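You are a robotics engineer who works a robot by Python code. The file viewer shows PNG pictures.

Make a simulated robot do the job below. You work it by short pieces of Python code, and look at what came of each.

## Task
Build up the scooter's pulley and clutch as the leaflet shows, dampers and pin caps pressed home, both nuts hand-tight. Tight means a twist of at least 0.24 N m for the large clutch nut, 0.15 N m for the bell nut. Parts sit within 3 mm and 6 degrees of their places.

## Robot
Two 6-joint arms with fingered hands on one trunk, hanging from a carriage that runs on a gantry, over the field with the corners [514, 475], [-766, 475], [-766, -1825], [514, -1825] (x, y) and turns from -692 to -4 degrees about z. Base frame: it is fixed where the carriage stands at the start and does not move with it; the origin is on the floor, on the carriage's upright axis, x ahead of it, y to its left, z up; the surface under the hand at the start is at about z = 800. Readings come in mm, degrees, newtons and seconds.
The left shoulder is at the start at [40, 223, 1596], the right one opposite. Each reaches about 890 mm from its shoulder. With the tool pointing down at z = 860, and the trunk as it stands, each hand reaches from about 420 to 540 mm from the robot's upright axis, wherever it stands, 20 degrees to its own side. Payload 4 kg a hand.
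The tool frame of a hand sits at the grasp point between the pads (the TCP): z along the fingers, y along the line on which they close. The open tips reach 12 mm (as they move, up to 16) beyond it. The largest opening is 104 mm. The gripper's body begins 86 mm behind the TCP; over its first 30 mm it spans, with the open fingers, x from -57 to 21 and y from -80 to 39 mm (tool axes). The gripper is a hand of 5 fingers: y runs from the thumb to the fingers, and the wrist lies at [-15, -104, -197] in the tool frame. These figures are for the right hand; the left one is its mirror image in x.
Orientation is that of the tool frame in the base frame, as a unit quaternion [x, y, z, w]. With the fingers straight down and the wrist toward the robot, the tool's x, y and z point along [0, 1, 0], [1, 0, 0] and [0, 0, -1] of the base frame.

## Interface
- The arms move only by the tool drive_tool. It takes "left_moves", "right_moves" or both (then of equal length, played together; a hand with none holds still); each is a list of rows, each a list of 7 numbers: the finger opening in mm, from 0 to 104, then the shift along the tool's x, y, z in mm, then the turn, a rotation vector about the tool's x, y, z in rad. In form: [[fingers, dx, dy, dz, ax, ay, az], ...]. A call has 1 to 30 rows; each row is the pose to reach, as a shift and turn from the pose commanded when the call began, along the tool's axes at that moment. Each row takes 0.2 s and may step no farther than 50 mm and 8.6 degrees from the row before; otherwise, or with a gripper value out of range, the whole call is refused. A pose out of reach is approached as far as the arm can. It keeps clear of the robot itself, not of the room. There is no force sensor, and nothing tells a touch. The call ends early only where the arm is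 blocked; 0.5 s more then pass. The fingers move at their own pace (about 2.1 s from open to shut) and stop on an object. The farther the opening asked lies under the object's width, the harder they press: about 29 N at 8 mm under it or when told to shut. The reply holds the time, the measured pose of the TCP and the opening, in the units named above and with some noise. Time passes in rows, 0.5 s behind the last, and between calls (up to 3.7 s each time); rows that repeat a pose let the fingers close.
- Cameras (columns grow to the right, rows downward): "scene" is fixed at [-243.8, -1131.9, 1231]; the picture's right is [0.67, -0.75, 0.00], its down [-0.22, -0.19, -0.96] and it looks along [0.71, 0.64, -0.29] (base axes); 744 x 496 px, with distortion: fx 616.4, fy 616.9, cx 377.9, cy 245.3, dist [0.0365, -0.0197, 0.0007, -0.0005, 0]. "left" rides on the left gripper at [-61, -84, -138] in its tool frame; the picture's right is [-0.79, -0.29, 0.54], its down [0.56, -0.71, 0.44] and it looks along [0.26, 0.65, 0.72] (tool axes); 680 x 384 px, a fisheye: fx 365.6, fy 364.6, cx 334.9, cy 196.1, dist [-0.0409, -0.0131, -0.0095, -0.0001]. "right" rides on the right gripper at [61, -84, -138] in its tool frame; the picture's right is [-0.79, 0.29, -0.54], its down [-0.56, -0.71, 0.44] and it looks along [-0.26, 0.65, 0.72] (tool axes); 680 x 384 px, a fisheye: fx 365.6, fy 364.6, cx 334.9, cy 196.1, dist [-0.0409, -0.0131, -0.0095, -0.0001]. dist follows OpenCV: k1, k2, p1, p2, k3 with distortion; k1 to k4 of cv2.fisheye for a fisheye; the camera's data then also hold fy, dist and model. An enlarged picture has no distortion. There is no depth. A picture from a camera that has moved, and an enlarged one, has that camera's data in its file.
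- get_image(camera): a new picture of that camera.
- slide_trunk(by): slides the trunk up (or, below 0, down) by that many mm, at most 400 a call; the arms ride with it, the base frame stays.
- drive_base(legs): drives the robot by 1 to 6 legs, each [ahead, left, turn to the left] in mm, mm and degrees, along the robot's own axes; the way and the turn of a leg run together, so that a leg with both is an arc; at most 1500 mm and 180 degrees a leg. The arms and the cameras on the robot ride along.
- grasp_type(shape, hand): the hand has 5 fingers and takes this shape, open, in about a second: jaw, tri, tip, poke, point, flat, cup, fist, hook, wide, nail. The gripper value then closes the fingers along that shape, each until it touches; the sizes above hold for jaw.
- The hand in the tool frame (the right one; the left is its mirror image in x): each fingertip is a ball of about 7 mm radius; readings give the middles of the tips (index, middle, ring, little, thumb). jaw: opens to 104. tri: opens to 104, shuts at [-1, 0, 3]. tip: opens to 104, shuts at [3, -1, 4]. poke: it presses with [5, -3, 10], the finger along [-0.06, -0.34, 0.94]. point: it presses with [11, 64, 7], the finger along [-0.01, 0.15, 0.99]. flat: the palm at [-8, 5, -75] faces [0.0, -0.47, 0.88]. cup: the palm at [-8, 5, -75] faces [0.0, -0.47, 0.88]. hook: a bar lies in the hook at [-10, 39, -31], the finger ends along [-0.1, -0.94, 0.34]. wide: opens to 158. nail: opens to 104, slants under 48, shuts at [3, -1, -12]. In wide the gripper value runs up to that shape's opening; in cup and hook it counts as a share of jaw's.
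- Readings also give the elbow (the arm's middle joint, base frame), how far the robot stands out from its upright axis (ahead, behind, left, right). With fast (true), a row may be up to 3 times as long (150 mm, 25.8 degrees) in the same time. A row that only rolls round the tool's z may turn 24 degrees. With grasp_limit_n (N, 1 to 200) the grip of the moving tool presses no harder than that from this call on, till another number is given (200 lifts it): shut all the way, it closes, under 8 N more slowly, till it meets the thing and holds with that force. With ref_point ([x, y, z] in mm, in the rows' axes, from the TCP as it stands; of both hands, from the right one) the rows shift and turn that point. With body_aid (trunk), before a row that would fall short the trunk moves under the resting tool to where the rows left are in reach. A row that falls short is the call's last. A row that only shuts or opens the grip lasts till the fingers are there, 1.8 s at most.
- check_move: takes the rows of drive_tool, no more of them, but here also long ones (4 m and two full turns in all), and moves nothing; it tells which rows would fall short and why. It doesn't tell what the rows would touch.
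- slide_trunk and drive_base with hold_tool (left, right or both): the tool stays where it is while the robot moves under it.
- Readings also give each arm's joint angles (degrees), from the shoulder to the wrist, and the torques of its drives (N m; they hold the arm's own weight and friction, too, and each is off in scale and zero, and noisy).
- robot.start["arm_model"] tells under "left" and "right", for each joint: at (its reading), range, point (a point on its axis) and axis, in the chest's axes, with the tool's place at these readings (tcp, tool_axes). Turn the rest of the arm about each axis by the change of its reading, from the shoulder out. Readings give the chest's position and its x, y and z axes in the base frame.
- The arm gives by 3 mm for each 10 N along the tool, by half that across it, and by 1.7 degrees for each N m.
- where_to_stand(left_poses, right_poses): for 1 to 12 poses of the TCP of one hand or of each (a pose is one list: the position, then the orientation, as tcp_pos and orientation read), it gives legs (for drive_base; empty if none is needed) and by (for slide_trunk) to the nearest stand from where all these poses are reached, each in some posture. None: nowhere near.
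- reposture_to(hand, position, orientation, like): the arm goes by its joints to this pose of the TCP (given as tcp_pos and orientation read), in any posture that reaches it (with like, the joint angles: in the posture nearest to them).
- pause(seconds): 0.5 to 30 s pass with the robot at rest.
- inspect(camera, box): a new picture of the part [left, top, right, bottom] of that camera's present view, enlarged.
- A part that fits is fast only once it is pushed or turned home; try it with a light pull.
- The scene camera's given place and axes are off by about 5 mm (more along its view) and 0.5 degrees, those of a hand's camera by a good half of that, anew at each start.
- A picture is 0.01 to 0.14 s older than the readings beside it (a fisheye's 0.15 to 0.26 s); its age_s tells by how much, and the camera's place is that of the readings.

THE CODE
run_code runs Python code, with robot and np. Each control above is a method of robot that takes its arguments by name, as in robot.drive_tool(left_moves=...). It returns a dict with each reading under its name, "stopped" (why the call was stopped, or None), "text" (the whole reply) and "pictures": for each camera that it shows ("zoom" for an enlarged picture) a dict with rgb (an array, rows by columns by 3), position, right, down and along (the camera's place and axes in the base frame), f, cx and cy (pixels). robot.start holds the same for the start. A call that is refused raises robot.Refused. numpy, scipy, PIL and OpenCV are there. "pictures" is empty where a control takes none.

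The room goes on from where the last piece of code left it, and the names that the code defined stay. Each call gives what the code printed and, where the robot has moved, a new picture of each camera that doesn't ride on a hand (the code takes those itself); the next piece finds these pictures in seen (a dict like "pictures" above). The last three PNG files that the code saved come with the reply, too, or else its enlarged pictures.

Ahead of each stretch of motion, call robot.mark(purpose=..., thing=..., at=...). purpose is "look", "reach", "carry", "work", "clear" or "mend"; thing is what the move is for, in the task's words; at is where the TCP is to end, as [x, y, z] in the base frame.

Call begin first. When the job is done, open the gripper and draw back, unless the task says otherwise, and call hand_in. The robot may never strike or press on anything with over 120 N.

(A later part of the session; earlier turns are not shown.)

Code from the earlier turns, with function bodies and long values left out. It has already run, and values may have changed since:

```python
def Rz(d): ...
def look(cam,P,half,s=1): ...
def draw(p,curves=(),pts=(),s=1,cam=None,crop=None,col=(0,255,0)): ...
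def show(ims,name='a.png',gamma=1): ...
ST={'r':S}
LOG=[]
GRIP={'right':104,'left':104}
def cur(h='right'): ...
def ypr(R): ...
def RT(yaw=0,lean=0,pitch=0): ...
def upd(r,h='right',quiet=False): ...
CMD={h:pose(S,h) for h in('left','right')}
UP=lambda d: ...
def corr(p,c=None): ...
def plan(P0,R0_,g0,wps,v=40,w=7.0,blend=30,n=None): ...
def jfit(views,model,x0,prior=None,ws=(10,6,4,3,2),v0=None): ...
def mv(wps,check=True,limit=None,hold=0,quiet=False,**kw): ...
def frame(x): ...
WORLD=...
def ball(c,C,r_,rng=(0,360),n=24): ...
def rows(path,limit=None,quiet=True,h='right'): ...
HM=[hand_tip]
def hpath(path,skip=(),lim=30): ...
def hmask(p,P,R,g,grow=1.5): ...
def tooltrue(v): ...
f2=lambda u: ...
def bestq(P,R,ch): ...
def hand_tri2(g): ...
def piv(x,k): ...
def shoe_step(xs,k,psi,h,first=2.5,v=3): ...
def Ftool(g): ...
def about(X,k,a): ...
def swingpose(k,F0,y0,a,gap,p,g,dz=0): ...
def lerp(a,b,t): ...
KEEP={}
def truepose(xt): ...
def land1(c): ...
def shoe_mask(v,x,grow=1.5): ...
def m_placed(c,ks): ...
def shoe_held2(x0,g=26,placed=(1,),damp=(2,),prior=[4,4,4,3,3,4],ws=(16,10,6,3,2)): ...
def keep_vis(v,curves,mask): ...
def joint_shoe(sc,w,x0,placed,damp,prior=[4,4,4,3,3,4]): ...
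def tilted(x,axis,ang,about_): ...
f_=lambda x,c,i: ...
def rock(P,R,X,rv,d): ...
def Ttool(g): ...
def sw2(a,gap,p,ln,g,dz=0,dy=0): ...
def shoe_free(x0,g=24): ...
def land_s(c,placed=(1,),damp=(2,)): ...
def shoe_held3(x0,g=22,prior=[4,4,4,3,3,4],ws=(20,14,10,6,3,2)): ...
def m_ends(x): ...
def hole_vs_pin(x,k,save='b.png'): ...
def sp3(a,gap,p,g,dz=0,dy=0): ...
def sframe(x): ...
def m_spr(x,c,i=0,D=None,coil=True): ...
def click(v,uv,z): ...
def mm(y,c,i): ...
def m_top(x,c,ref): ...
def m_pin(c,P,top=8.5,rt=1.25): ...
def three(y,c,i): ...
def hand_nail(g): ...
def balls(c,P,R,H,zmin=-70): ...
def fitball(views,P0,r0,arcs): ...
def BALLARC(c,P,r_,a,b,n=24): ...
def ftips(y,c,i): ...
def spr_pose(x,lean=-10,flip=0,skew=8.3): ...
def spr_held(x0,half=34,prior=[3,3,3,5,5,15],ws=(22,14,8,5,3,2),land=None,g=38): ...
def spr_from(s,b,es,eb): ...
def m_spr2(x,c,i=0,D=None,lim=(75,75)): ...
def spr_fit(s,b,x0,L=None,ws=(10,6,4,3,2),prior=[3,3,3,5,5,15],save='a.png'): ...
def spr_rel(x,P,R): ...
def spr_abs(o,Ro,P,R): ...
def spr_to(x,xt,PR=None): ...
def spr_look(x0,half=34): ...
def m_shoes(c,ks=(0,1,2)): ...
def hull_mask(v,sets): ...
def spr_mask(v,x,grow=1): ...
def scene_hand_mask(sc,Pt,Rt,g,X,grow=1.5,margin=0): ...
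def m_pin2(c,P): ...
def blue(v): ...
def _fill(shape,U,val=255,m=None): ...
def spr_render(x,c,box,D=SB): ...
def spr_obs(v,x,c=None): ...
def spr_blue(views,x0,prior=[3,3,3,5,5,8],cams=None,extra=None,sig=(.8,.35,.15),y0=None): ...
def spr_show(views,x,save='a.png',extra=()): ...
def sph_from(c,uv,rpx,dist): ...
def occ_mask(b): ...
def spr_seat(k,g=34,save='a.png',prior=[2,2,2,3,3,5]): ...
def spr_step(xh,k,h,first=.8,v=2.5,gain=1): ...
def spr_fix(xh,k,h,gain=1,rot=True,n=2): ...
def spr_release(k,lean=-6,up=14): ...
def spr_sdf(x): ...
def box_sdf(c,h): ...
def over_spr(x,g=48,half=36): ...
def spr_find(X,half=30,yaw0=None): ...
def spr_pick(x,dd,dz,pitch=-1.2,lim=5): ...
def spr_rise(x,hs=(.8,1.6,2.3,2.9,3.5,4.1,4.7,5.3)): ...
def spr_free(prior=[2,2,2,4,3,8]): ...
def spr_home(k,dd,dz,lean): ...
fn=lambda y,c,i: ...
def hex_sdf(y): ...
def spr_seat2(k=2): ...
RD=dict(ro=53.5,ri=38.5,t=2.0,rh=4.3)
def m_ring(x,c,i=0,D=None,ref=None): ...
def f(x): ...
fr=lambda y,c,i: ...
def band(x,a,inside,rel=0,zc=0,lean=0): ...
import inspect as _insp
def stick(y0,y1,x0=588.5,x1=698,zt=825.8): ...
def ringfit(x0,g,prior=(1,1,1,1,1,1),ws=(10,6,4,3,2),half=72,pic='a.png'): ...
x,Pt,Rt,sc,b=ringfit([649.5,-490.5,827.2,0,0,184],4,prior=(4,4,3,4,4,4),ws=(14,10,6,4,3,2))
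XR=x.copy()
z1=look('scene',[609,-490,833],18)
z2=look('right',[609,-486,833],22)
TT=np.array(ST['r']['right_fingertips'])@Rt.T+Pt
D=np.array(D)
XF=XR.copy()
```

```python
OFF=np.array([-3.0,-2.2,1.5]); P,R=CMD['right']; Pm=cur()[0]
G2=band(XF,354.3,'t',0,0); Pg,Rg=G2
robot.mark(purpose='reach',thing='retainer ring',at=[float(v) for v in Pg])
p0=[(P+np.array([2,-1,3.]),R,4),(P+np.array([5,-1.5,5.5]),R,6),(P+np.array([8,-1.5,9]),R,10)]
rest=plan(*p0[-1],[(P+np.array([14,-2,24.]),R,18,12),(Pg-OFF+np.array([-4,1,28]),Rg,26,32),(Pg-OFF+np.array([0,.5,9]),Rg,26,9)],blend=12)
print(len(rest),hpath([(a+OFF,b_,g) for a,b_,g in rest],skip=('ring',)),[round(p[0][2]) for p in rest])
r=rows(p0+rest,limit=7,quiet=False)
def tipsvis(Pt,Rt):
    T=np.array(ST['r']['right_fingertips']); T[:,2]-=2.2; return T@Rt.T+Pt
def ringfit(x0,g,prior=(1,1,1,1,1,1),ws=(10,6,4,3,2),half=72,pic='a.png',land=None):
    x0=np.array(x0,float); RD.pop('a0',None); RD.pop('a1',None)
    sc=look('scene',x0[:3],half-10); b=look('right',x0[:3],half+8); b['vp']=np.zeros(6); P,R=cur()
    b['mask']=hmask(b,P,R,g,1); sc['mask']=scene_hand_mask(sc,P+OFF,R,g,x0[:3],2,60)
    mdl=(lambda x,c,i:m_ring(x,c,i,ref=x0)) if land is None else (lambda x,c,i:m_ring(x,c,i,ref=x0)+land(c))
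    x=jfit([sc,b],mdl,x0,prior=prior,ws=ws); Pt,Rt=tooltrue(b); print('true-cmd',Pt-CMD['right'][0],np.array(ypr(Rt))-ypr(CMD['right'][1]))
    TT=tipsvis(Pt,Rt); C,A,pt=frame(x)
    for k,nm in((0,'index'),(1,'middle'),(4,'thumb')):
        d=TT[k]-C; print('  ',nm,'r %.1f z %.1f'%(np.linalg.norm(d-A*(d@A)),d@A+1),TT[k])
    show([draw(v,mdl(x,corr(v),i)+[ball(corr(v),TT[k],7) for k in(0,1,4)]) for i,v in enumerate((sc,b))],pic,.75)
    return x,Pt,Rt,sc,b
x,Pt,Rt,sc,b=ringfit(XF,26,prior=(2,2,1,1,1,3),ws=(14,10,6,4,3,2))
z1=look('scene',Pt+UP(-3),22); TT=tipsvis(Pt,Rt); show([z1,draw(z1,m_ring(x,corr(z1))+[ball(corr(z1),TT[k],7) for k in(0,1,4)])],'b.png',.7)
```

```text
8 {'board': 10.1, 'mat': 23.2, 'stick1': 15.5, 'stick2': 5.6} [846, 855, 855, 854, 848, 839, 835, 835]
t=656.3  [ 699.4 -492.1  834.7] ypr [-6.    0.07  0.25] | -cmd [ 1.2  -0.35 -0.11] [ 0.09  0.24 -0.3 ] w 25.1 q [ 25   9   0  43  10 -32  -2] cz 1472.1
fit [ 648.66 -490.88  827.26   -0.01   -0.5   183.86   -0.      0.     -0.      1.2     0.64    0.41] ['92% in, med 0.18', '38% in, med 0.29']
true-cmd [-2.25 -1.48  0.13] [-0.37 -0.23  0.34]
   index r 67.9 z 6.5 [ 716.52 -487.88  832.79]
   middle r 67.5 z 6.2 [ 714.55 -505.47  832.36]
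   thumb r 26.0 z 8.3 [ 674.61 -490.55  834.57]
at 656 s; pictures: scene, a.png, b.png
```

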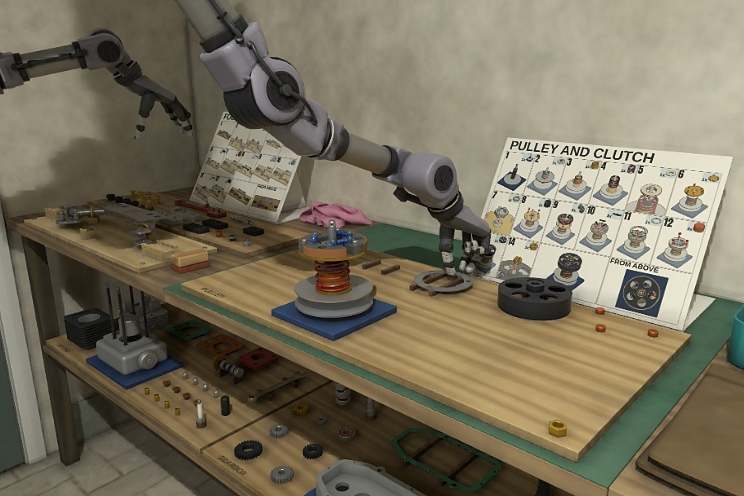

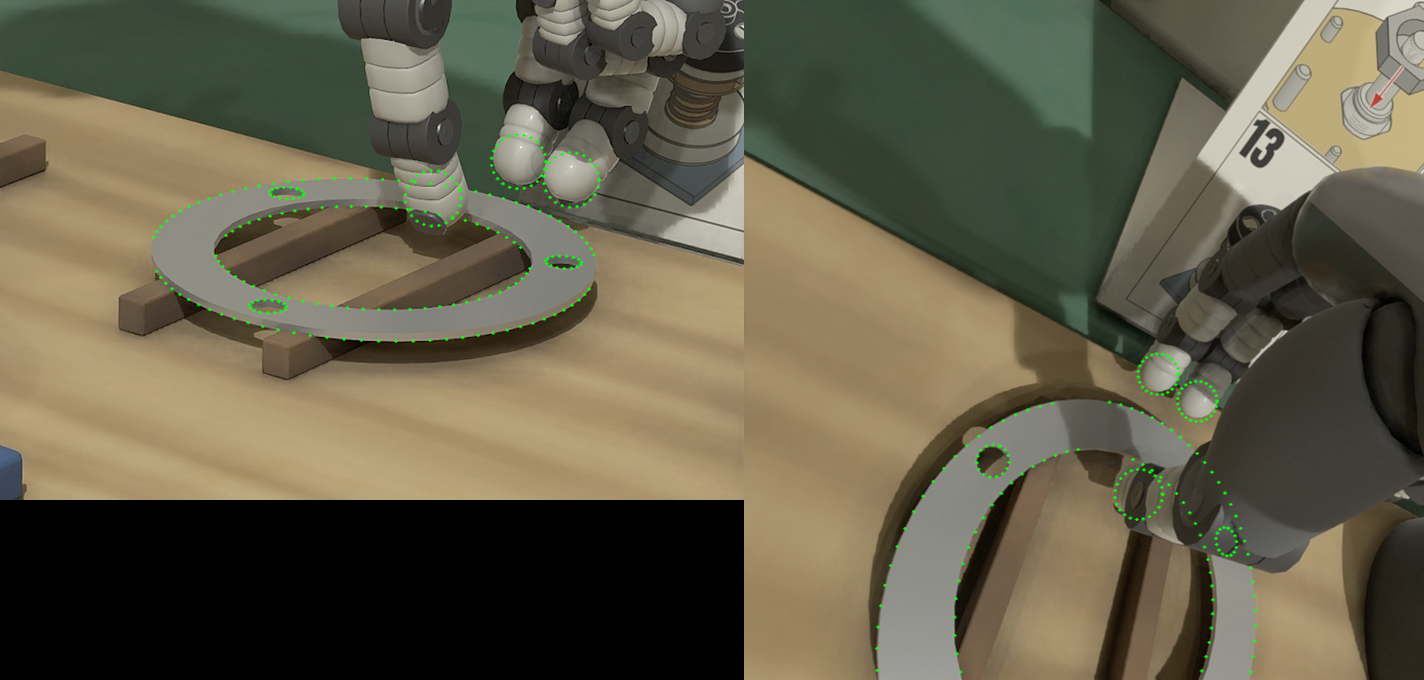

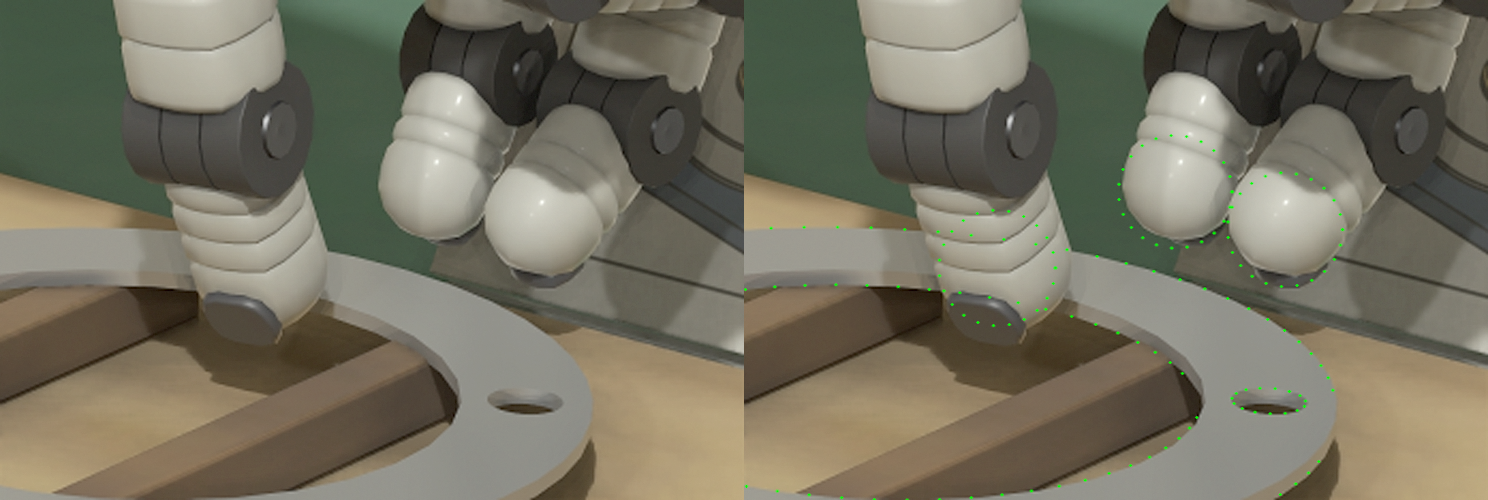

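```python
XF=x.copy(); OFF=np.array([-2.4,-1.4,0.1])
Pg,Rg=band(XF,354.5,'t',0,0); Rc=RT(ypr(Rg)[0]+.3,0,0); print(Pg,ypr(Rg)); P,R=CMD['right']; Pc=Pg-OFF; Pc[2]=827.3
r=rows([lerp((P,R,26),(Pc,Rc,26),s) for s in(.3,.7,.95,1)],quiet=False)
x,Pt,Rt,sc,b=ringfit(XF,26,prior=(.5,.5,.3,.3,.3,1),ws=(10,6,4,3,2)); print(Pt-Pg)
z1=look('scene',Pt+UP(-1),22); H=hand_tri2(25.5); TM=np.array([[7.2,19.75,1.5],[-10,19.75,1.5],[0,-20.05,.7]])@Rt.T+Pt; print(TM)
show([z1,draw(z1,m_ring(x,corr(z1))+[ball(corr(z1),t,7.1 if k<2 else 7.6) for k,t in enumerate(TM)])],'b.png',.7)
```

```text
[ 694.94 -494.34  827.34] [-5.5   0.5   0.04]
t=657.1  [ 696.3 -492.9  828.6] ypr [-5.27 -0.01  0.16] | -cmd [-1.04  0.04  1.3 ] [ 0.01  0.16 -0.07] w 25.1 q [ 26   9   0  40  12 -30  -4] cz 1472.1
fit [ 648.62 -490.9   827.27    0.     -0.51  183.92   -0.      0.01   -0.      1.37   -0.83   -0.25] ['86% in, med 0.18', '37% in, med 0.36']
true-cmd [-1.55 -1.26  1.96] [-0.44 -0.24  0.27]
   index r 67.7 z 0.8 [ 716.32 -488.7   827.13]
   middle r 67.6 z 0.6 [ 714.48 -506.3   826.7 ]
   thumb r 25.8 z 2.6 [ 674.44 -491.69  828.86]
[0.85 0.14 1.92]
[[ 716.15 -488.98  827.63]
 [ 714.46 -506.09  827.7 ]
 [ 675.84 -492.23  828.65]]
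at 657 s; pictures: scene, a.png, b.png
```

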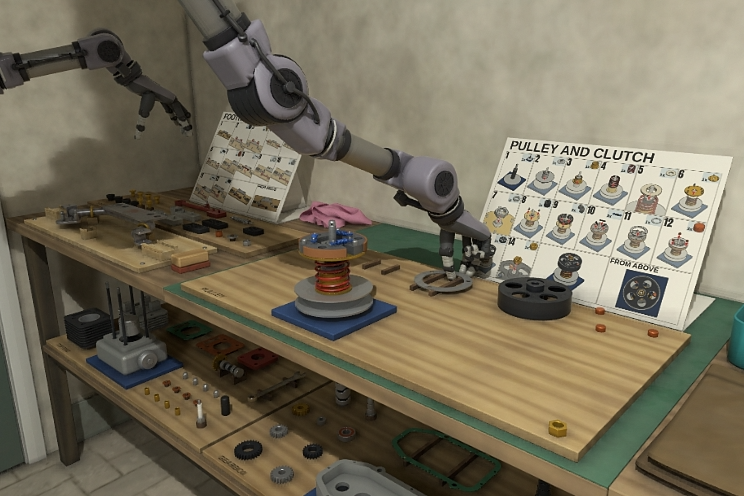

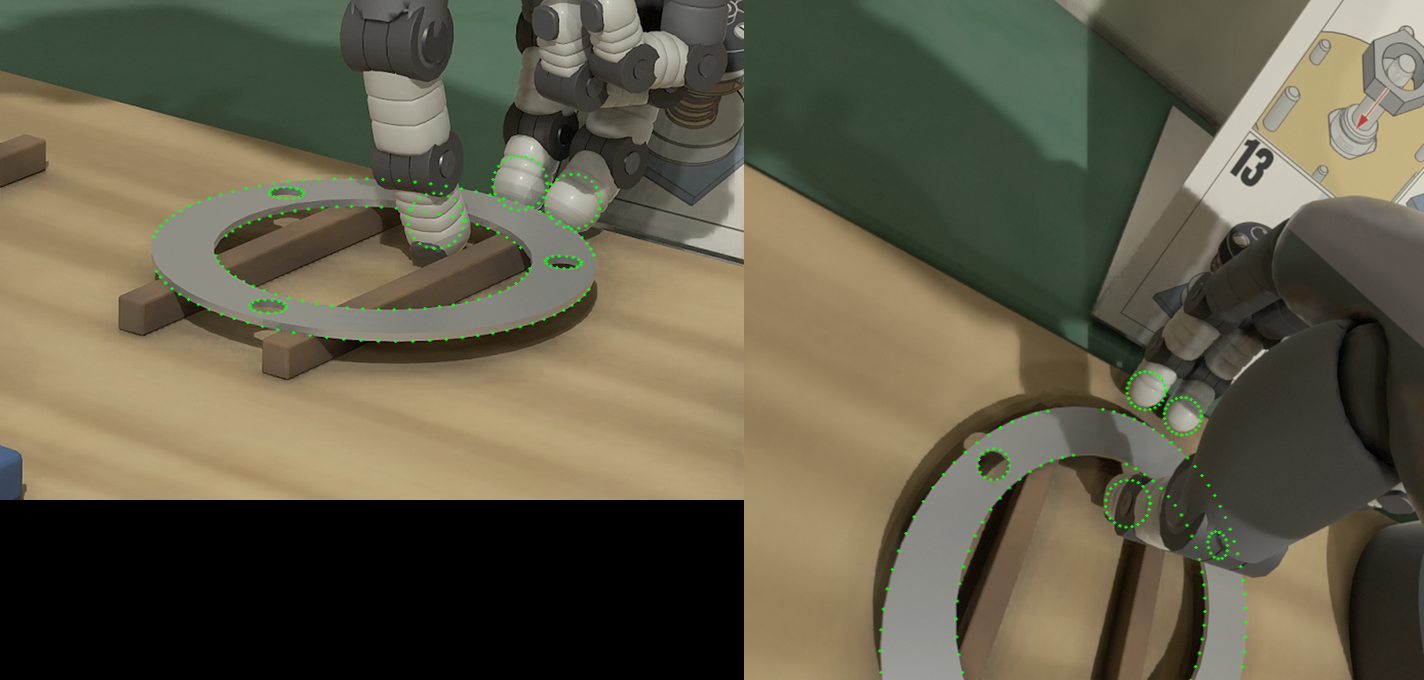

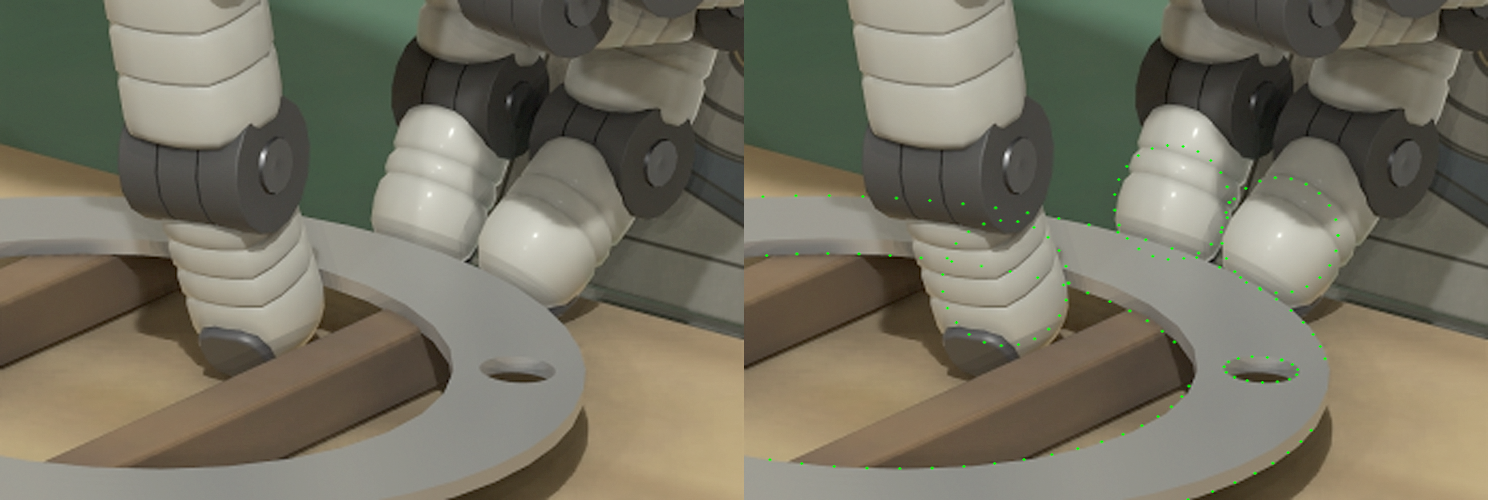

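```python
P,R=CMD['right']; z0=z1
r=rows([(P,R,0)]*3,limit=7,quiet=False); print(np.array(r['right_fingertips'])[[0,1,4]])
x,Pt,Rt,sc,b=ringfit(XF,13,prior=(2,2,1,2,2,3),ws=(10,6,4,3,2))
z1=look('scene',[695.8,-494.2,828.3],22); show([z0,z1],'b.png',.7)
```

```text
t=659.0  [ 696.4 -493.   828.8] ypr [-5.27 -0.01  0.16] | -cmd [-0.94 -0.06  1.5 ] [ 0.01  0.16 -0.07] w 11.9 q [ 26   9   0  40  12 -30  -4] cz 1472.1
[[  7.3  11.4   3.3]
 [ -9.5  11.8   3.6]
 [ -0.1 -14.3   3.1]]
fit [ 648.3  -491.02  827.31   -0.01   -0.51  183.77   -0.      0.     -0.      0.88    0.86    1.06] ['86% in, med 0.16', '33% in, med 0.40']
true-cmd [-2.34 -1.87 -0.02] [-0.29 -0.19  0.4 ]
   index r 58.8 z -0.3 [ 707.04 -488.63  826.08]
   middle r 59.3 z -0.4 [ 705.83 -505.39  825.83]
   thumb r 32.5 z 0.2 [ 680.75 -493.54  826.48]
at 659 s; pictures: scene, a.png, b.png
```

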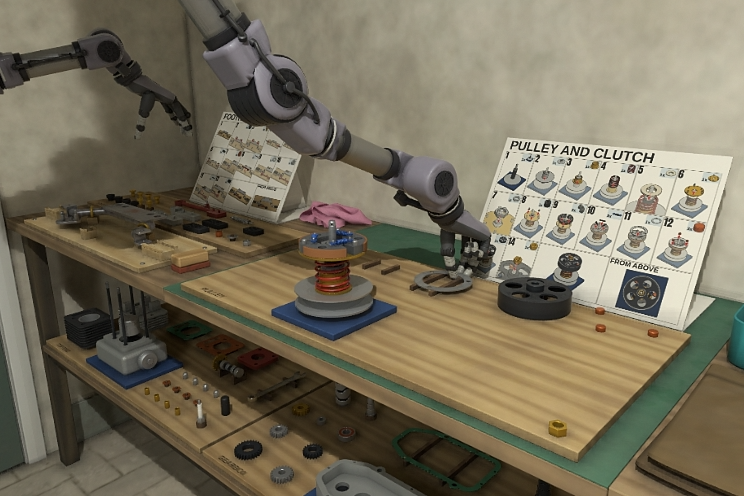

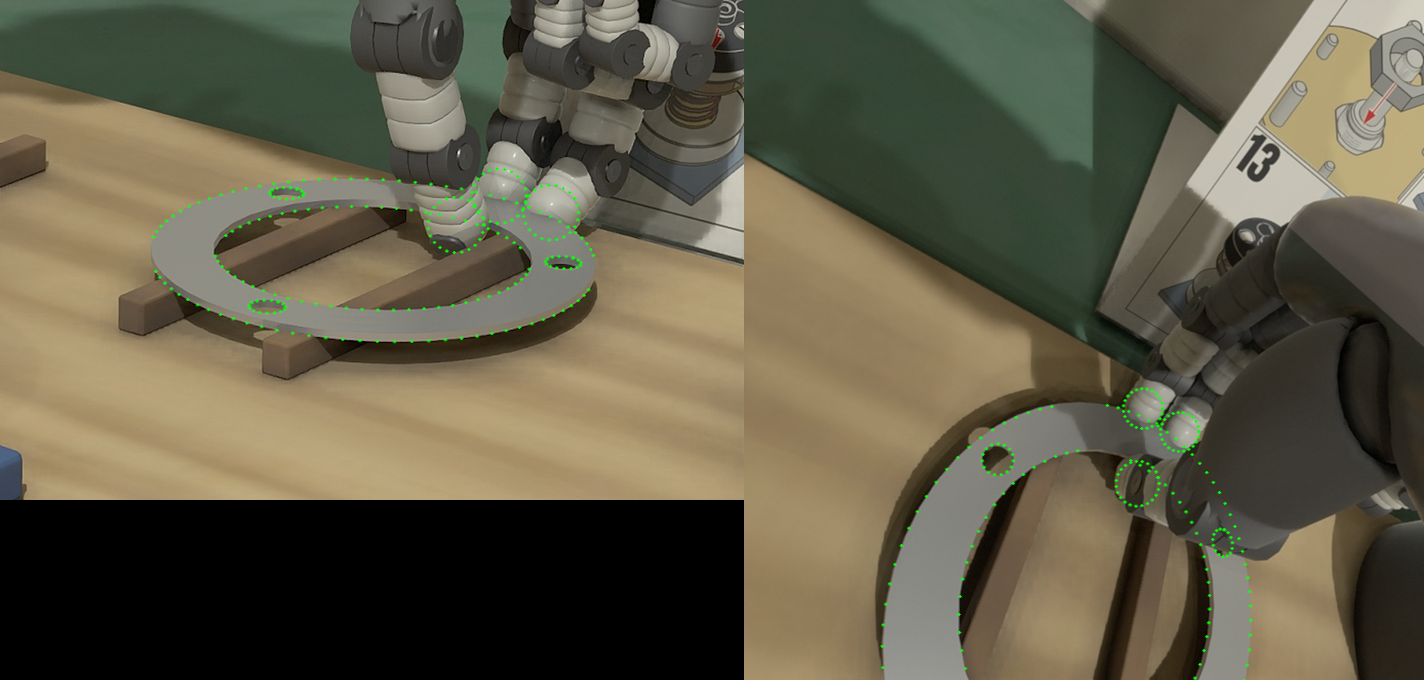

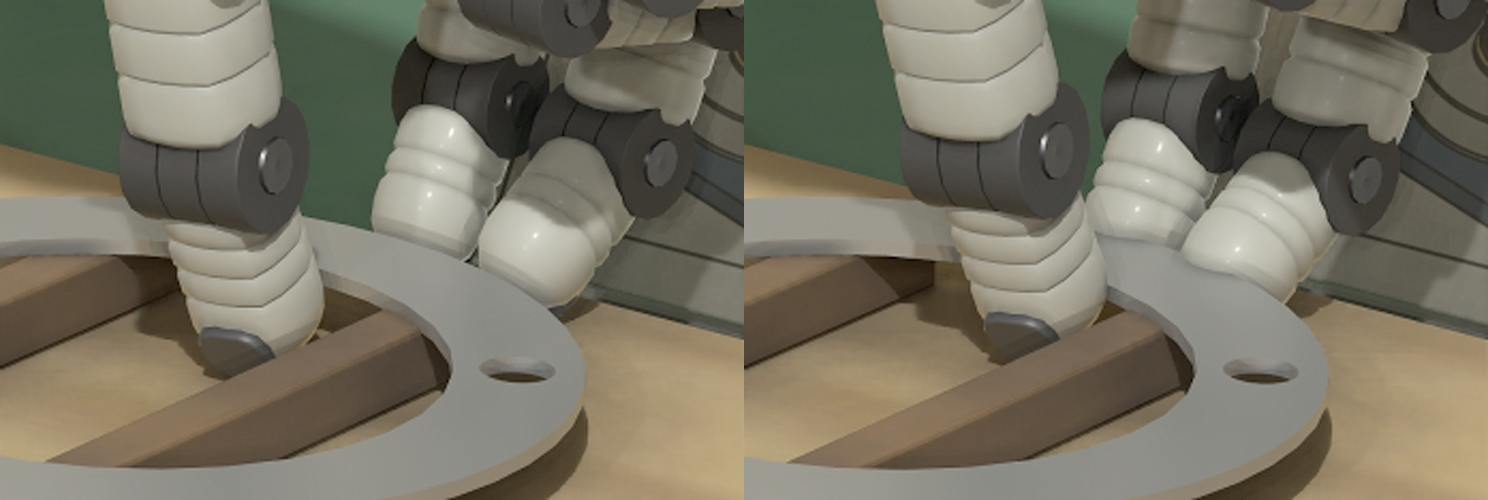

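```python
XF=x.copy(); P,R=CMD['right']
robot.mark(purpose='carry',thing='retainer ring',at=[455.6,-461.,957.])
r=rows([(P+UP(e),R,0) for e in(1,3,6,10,13,14)],quiet=False); print(np.array(r['right_fingertips'])[[0,1,4]])
for t in([0,0],):
    x0=XF.copy(); x0[2]+=10; 
    starts=[]
    sc=look('scene',x0[:3],62); show([sc,look('right',x0[:3],80)],'a.png',.75)
```

```text
t=660.7  [ 697.9 -493.8  841.5] ypr [-5.27 -0.01  0.16] | -cmd [ 0.56 -0.86  0.2 ] [ 0.01  0.16 -0.07] w 2.6 q [ 24   9   0  46  11 -34  -3] cz 1472.1
[[ 6.1  8.4  3.5]
 [-9.6  6.7  4.4]
 [-0.2 -8.3  2.8]]
at 661 s; pictures: scene, a.png
```

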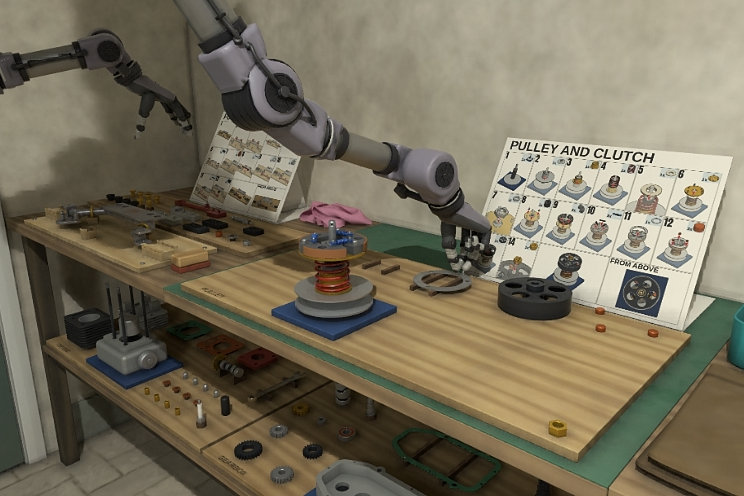

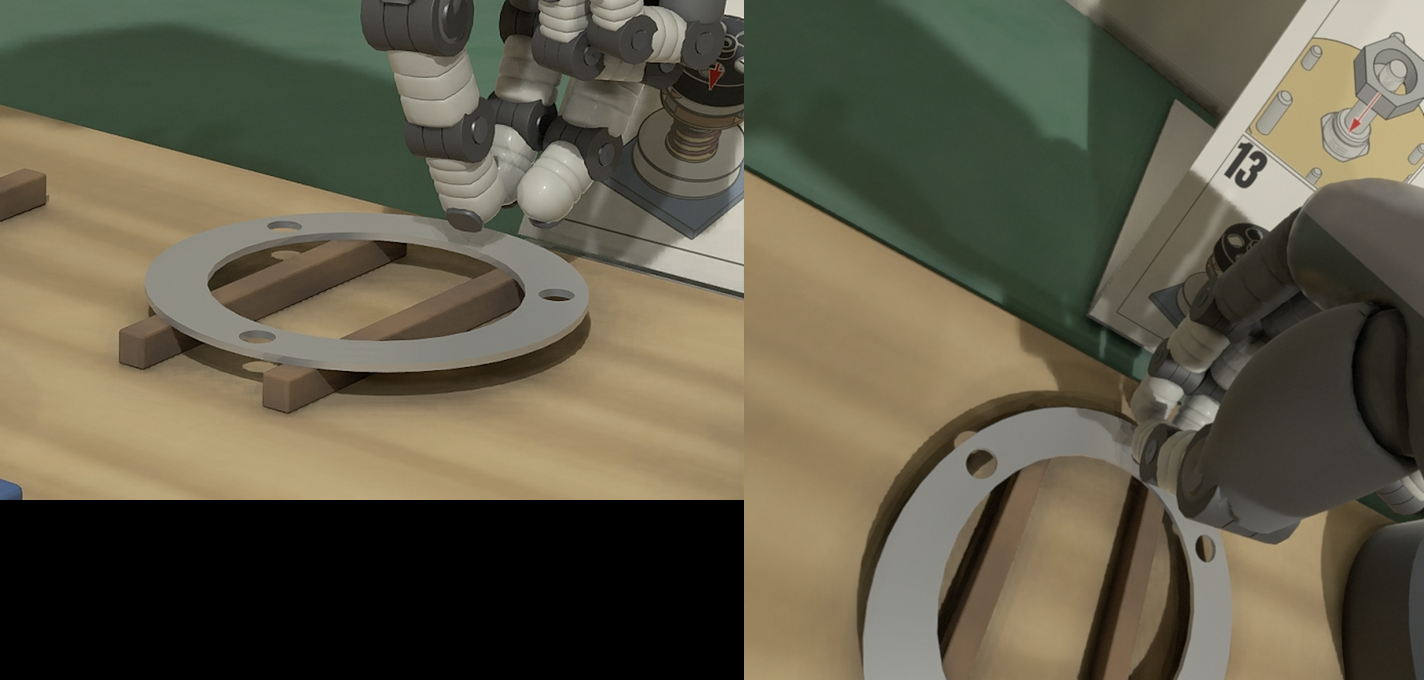

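```python
OFF=np.array([-2.3,-1.8,0.3])
x,Pt,Rt,sc,b=ringfit(XF,2,prior=(3,3,1,1,1,4),ws=(14,10,6,4,3,2)); XF=x.copy()
def nband(x,a,inside,skew=15,dz=0):
    "nail pinch on the band at world angle a; the band's bottom lies dz above the nails' lowest point"
    C,A,pt=frame(x); t=a-x[5]; rad=pt(1,t)-C; y=rad if inside=='t' else -rad; R=np.c_[np.cross(y,-A),y,-A]@Rz(skew)
    return pt(47,t,-2)-R@np.array([4,-1.2,-6.2-dz]),R
P,R=nband(XF,345,'t'); print(P,ypr(R)); C=XF[:3]; print('centre in tool',R.T@(C-P))
HM[0]=hand_nail
for ins in 't','i':
  for sk in(10,17,25):
    for rel in(28,35,42,50):
        XS=np.array([417.3,-434.8,953.5,0,0,154.3]); P,R=nband(XS,274.3+rel,ins,sk,1)
        print(ins,sk,rel,round(ypr(R)[0]),hpath([(P,R,g) for g in(5,14)],skip=('ring',),lim=4))
HM[0]=hand_tri2
```

```text
fit [ 647.72 -489.41  827.58    0.06   -0.09  182.44   -0.      0.     -0.      1.08    1.39    1.58] ['97% in, med 0.14', '45% in, med 0.23']
true-cmd [-2.05 -1.63  0.23] [-0.22 -0.04  0.32]
   index r 56.5 z 13.7 [ 704.22 -489.28  840.18]
   middle r 55.5 z 12.8 [ 701.04 -504.75  839.3 ]
   thumb r 39.5 z 14.4 [ 687.   -493.98  840.98]
[ 692.15 -505.63  819.31] [-30.     0.04   0.09]
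centre in tool [ -8.16 -46.6   -8.2 ]
t 10 28 -68 {'spindle': -2.7, 's1': 1.8, 'b0': 1.0}
t 10 35 -61 {'spindle': -2.7, 's1': 4.0}
t 10 42 -54 {'spindle': -2.8, 's1': 4.0}
t 10 50 -46 {'spindle': -2.8}
t 17 28 -75 {'spindle': -2.1, 's1': 3.2, 'b0': 2.3}
t 17 35 -68 {'spindle': -2.1, 's1': 4.0}
t 17 42 -61 {'spindle': -2.1}
t 17 50 -53 {'spindle': -2.1, 's1': 3.3, 'b1': 2.7}
t 25 28 -83 {'spindle': 1.7, 's1': 4.0, 'b0': 3.5}
t 25 35 -76 {'spindle': 1.6, 'b1': 4.0}
t 25 42 -69 {'spindle': 1.6, 's1': 3.9, 'b1': 3.3}
t 25 50 -61 {'spindle': 1.6, 's1': 1.2, 'b1': 0.9}
i 10 28 112 {'spindle': -4.0, 's1': 2.0, 'b0': 1.1}
i 10 35 119 {'spindle': -4.0, 's1': 3.8}
i 10 42 126 {'spindle': -4.0, 's1': 3.8}
i 10 50 134 {'spindle': -4.1, 's1': 3.8}
i 17 28 105 {'spindle': -2.6, 's1': 3.3, 'b0': 2.3}
i 17 35 112 {'spindle': -2.6, 's1': 3.8}
i 17 42 119 {'spindle': -2.6, 's1': 3.8}
i 17 50 127 {'spindle': -2.6, 's1': 3.8, 'b1': 3.0}
i 25 28 97 {'spindle': 1.0, 's1': 3.8, 'b0': 3.7}
i 25 35 104 {'spindle': 1.0, 's1': 3.8}
i 25 42 111 {'spindle': 1.0, 's1': 3.8}
i 25 50 119 {'spindle': 1.0, 's1': 1.8, 'b1': 1.3}
at 661 s; pictures: a.png
```

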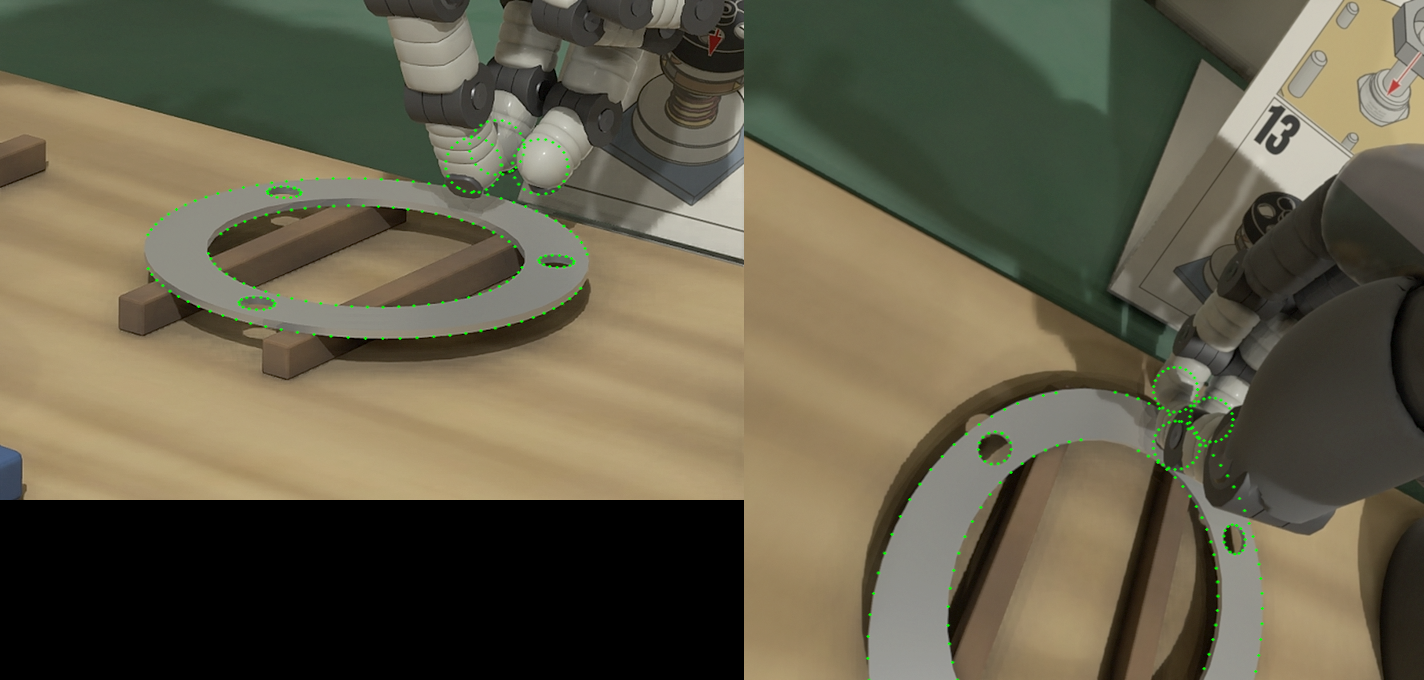

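```python
HM[0]=hand_nail
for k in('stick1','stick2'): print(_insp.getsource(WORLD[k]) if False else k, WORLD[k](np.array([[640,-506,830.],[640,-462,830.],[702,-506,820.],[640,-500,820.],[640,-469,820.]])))
for ins,h0 in(('t',302.44),('t',62.44),('i',182.44),('i',62.44)):
  for sk in(24,):
    for rel in(20,28,36,44,48,52,56):
        P,R=nband(XF,h0+rel,ins,sk,2.5); a=hpath([(P,R,g) for g in(4,10,18)],skip=('ring',),lim=3)
        XS=np.array([417.3,-434.8,954,0,0,154.3]); P2,R2=nband(XS,274.3+rel,ins,sk,1)
        print(ins,h0,rel,round(ypr(R)[0]),a,'| seat',hpath([(P2,R2,g) for g in(5,13)],skip=('ring',),lim=3),bestq(P,R,(120.2,-118.7,1472))[0])
HM[0]=hand_tri2
```

```text
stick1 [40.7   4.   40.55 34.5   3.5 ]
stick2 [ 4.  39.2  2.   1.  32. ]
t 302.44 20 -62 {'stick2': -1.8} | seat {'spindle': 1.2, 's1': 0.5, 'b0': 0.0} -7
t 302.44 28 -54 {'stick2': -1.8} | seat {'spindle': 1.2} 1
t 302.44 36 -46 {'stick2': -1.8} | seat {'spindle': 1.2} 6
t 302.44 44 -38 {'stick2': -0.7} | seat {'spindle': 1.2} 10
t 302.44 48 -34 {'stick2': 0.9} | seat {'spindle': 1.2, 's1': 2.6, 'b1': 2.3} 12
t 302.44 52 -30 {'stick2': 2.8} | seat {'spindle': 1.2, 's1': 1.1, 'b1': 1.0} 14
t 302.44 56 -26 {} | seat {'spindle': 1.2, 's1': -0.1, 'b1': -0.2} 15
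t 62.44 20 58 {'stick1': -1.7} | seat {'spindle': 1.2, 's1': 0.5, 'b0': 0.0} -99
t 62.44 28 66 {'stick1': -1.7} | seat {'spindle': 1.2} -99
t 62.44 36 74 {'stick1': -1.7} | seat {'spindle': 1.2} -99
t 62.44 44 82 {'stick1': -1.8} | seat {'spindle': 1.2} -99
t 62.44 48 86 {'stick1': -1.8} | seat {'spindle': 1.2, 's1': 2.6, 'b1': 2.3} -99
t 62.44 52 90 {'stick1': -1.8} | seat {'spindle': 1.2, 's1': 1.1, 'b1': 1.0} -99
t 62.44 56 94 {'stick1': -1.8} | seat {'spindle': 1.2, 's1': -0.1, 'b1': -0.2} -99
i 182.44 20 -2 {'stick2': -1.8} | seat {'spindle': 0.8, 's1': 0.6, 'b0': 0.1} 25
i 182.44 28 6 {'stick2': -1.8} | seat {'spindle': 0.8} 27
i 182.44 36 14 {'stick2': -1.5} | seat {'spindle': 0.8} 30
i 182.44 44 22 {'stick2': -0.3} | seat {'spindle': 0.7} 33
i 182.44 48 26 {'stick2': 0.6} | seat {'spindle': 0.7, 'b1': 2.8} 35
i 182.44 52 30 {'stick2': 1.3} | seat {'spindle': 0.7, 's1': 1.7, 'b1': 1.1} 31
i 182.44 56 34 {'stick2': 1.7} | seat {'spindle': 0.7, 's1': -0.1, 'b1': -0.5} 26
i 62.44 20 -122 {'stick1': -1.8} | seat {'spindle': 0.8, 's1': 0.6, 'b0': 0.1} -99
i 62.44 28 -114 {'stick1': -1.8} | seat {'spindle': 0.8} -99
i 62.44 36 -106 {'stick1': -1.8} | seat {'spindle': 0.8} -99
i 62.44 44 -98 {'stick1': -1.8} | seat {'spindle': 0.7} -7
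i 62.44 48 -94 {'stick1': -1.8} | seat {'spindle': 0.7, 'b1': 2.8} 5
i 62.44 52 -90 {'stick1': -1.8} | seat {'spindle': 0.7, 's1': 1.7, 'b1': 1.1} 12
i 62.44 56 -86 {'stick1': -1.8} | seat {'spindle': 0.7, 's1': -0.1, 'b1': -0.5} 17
at 661 s; pictures: none, as the robot has not moved
```

```python
Pg,Rg=nband(XF,302.44+49,'t',23,2.5); print(Pg,ypr(Rg)); P,R=CMD['right']
robot.mark(purpose='mend',thing='retainer ring',at=[float(v) for v in Pg])
Ph=np.array([680,-496,850.])
r=mv([(Ph,Rg,10)],w=7)
r=upd(robot.grasp_type(shape='nail',hand='right')); GRIP['right']=104; HM[0]=hand_nail
P1=Pg-OFF
path=[(Ph+(P1+UP(26)-Ph)*s,Rg,18) for s in(.1,.25,.4,.55,.7,.85,1)]+[(P1+UP(e),Rg,18) for e in(21,15,10,7.5,7)]
r=rows(path,limit=7,quiet=False); print(np.array(r['right_fingertips'])[[0,4]])
def nailview(x0,g,prior=(.5,.5,.3,.3,.3,1),half=20,**k):
    x,Pt,Rt,sc,b=ringfit(x0,g,prior=prior,**k); T=np.array(ST['r']['right_fingertips']); T[:,2]-=2.2; TT=T@Rt.T+Pt; M=(TT[0]+TT[4])/2
    z1=look('scene',M+UP(-2),half); z2=look('right',M+UP(-4),half+4); z2['vp']=b['vp']
    show([z1,draw(z1,m_ring(x,corr(z1))+[ball(corr(z1),TT[0],7),ball(corr(z1),TT[4],8)])],'b.png',.65); show(z2,'c.png',.6); return x,Pt,Rt,z1,z2
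x,Pt,Rt,z1,z2=nailview(XF,18)
```

```text
[ 693.12 -500.43  816.82] [-31.56   0.04   0.1 ]
t=662.1  [ 680.9 -496.2  850.5] ypr [-31.85   0.16   0.04] | -cmd [ 0.9 -0.2  0.5] [ 0.07 -0.1  -0.29] w 12.2 q [ 19   6   0  50 -21 -39  44] cz 1472.1
t=663.0  [ 681.  -496.   850.6] ypr [-31.59   0.11   0.2 ] | -cmd [1.  0.  0.6] [ 0.11  0.05 -0.03] w 95.3 q [ 19   6   0  50 -21 -39  44] cz 1472.1
t=666.0  [ 696.1 -500.2  823.6] ypr [-31.59   0.11   0.2 ] | -cmd [ 0.68 -1.57  0.08] [ 0.11  0.05 -0.03] w 18.7 q [ 27   6   0  31 -28 -28  52] cz 1472.1
[[  7.3  15.4 -12.6]
 [ -0.5 -16.8 -13.3]]
fit [ 647.75 -489.43  827.62    0.06   -0.08  182.46   -0.      0.01   -0.      1.07    0.02    0.62] ['93% in, med 0.18', '34% in, med 0.32']
true-cmd [-2.45 -1.56 -0.08] [-0.34 -0.06  0.05]
   index r 63.5 z 11.7 [ 709.94 -502.14  838.2 ]
   middle r 40.6 z 46.2 [ 684.64 -506.42  872.75]
   thumb r 30.8 z 12.4 [ 678.48 -491.75  838.98]
at 666 s; pictures: scene, a.png, b.png, c.png
```

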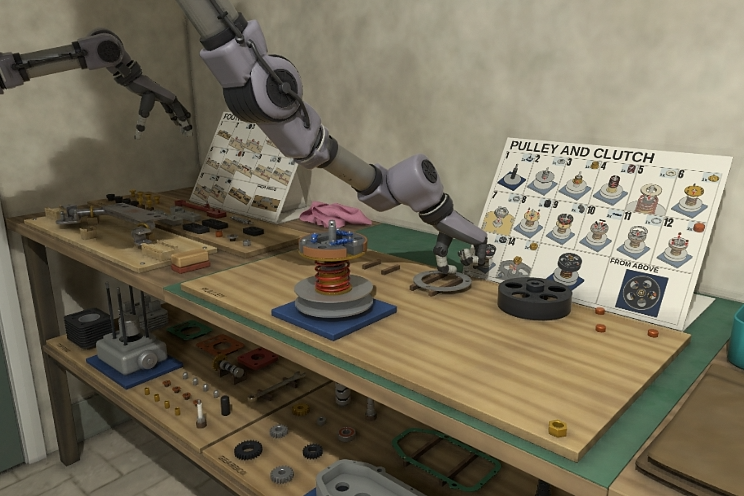

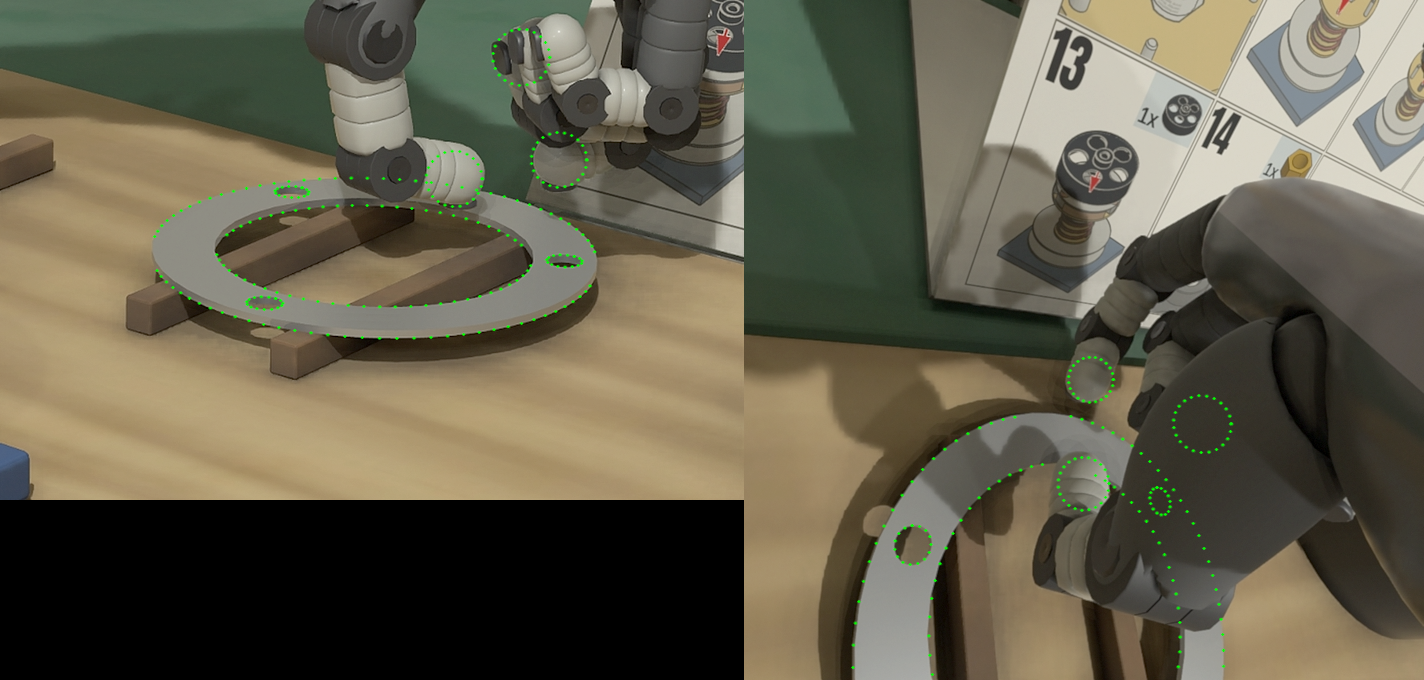

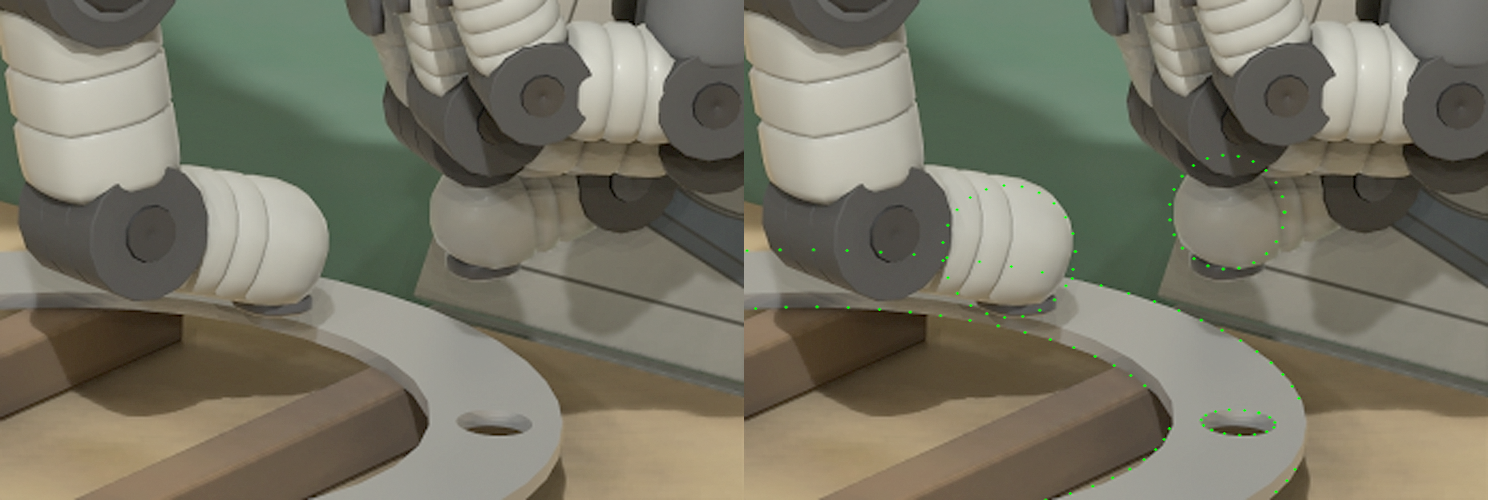

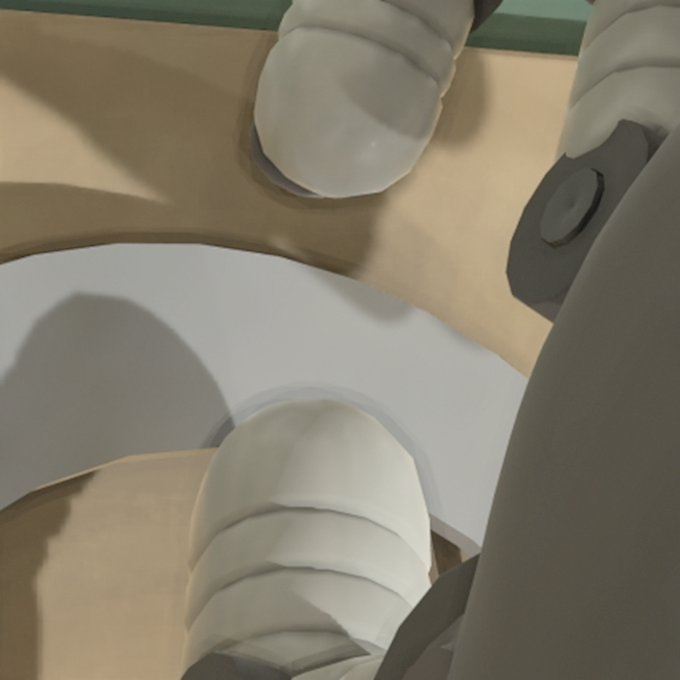

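```python
P,R=CMD['right']; M=P+R@np.array([4,-1,-7.]); R2=RT(ypr(R)[0],ypr(R)[1],ypr(R)[2]-1.5); P2=M-R2@np.array([4,-1,-7.])+np.array([-.2,0,-8.0]); print(P,P2)
r=rows([lerp((P,R,18),(P2,R2,18),s) for s in(.3,.7,.95,1)],quiet=False); zA=z1
x,Pt,Rt,z1,z2=nailview(XF,18); print(r['right_joint torques'])
```

```text
[ 695.42 -498.63  823.52] [ 695.37 -498.72  815.55]
t=667.3  [ 696.7 -500.5  814.6] ypr [-31.69  -0.17  -1.48] | -cmd [ 1.33 -1.78 -0.95] [-0.22  0.05 -0.13] w 18.6 q [ 28   6   0  26 -36 -24  59] cz 1472.1
fit [ 647.75 -489.43  827.62    0.06   -0.08  182.47   -0.      0.      0.      1.14    0.57    2.05] ['85% in, med 0.16', '33% in, med 0.26']
true-cmd [-2.44 -1.97  0.31] [-0.36 -0.23 -0.04]
   index r 63.2 z 4.5 [ 709.57 -502.4   831.01]
   middle r 40.1 z 37.9 [ 683.9  -507.01  864.5 ]
   thumb r 30.5 z 4.3 [ 678.11 -491.98  830.93]
[16.53, 3.43, -0.35, 6.34, -0.92, 0.44, -0.1]
at 667 s; pictures: scene, a.png, b.png, c.png
```

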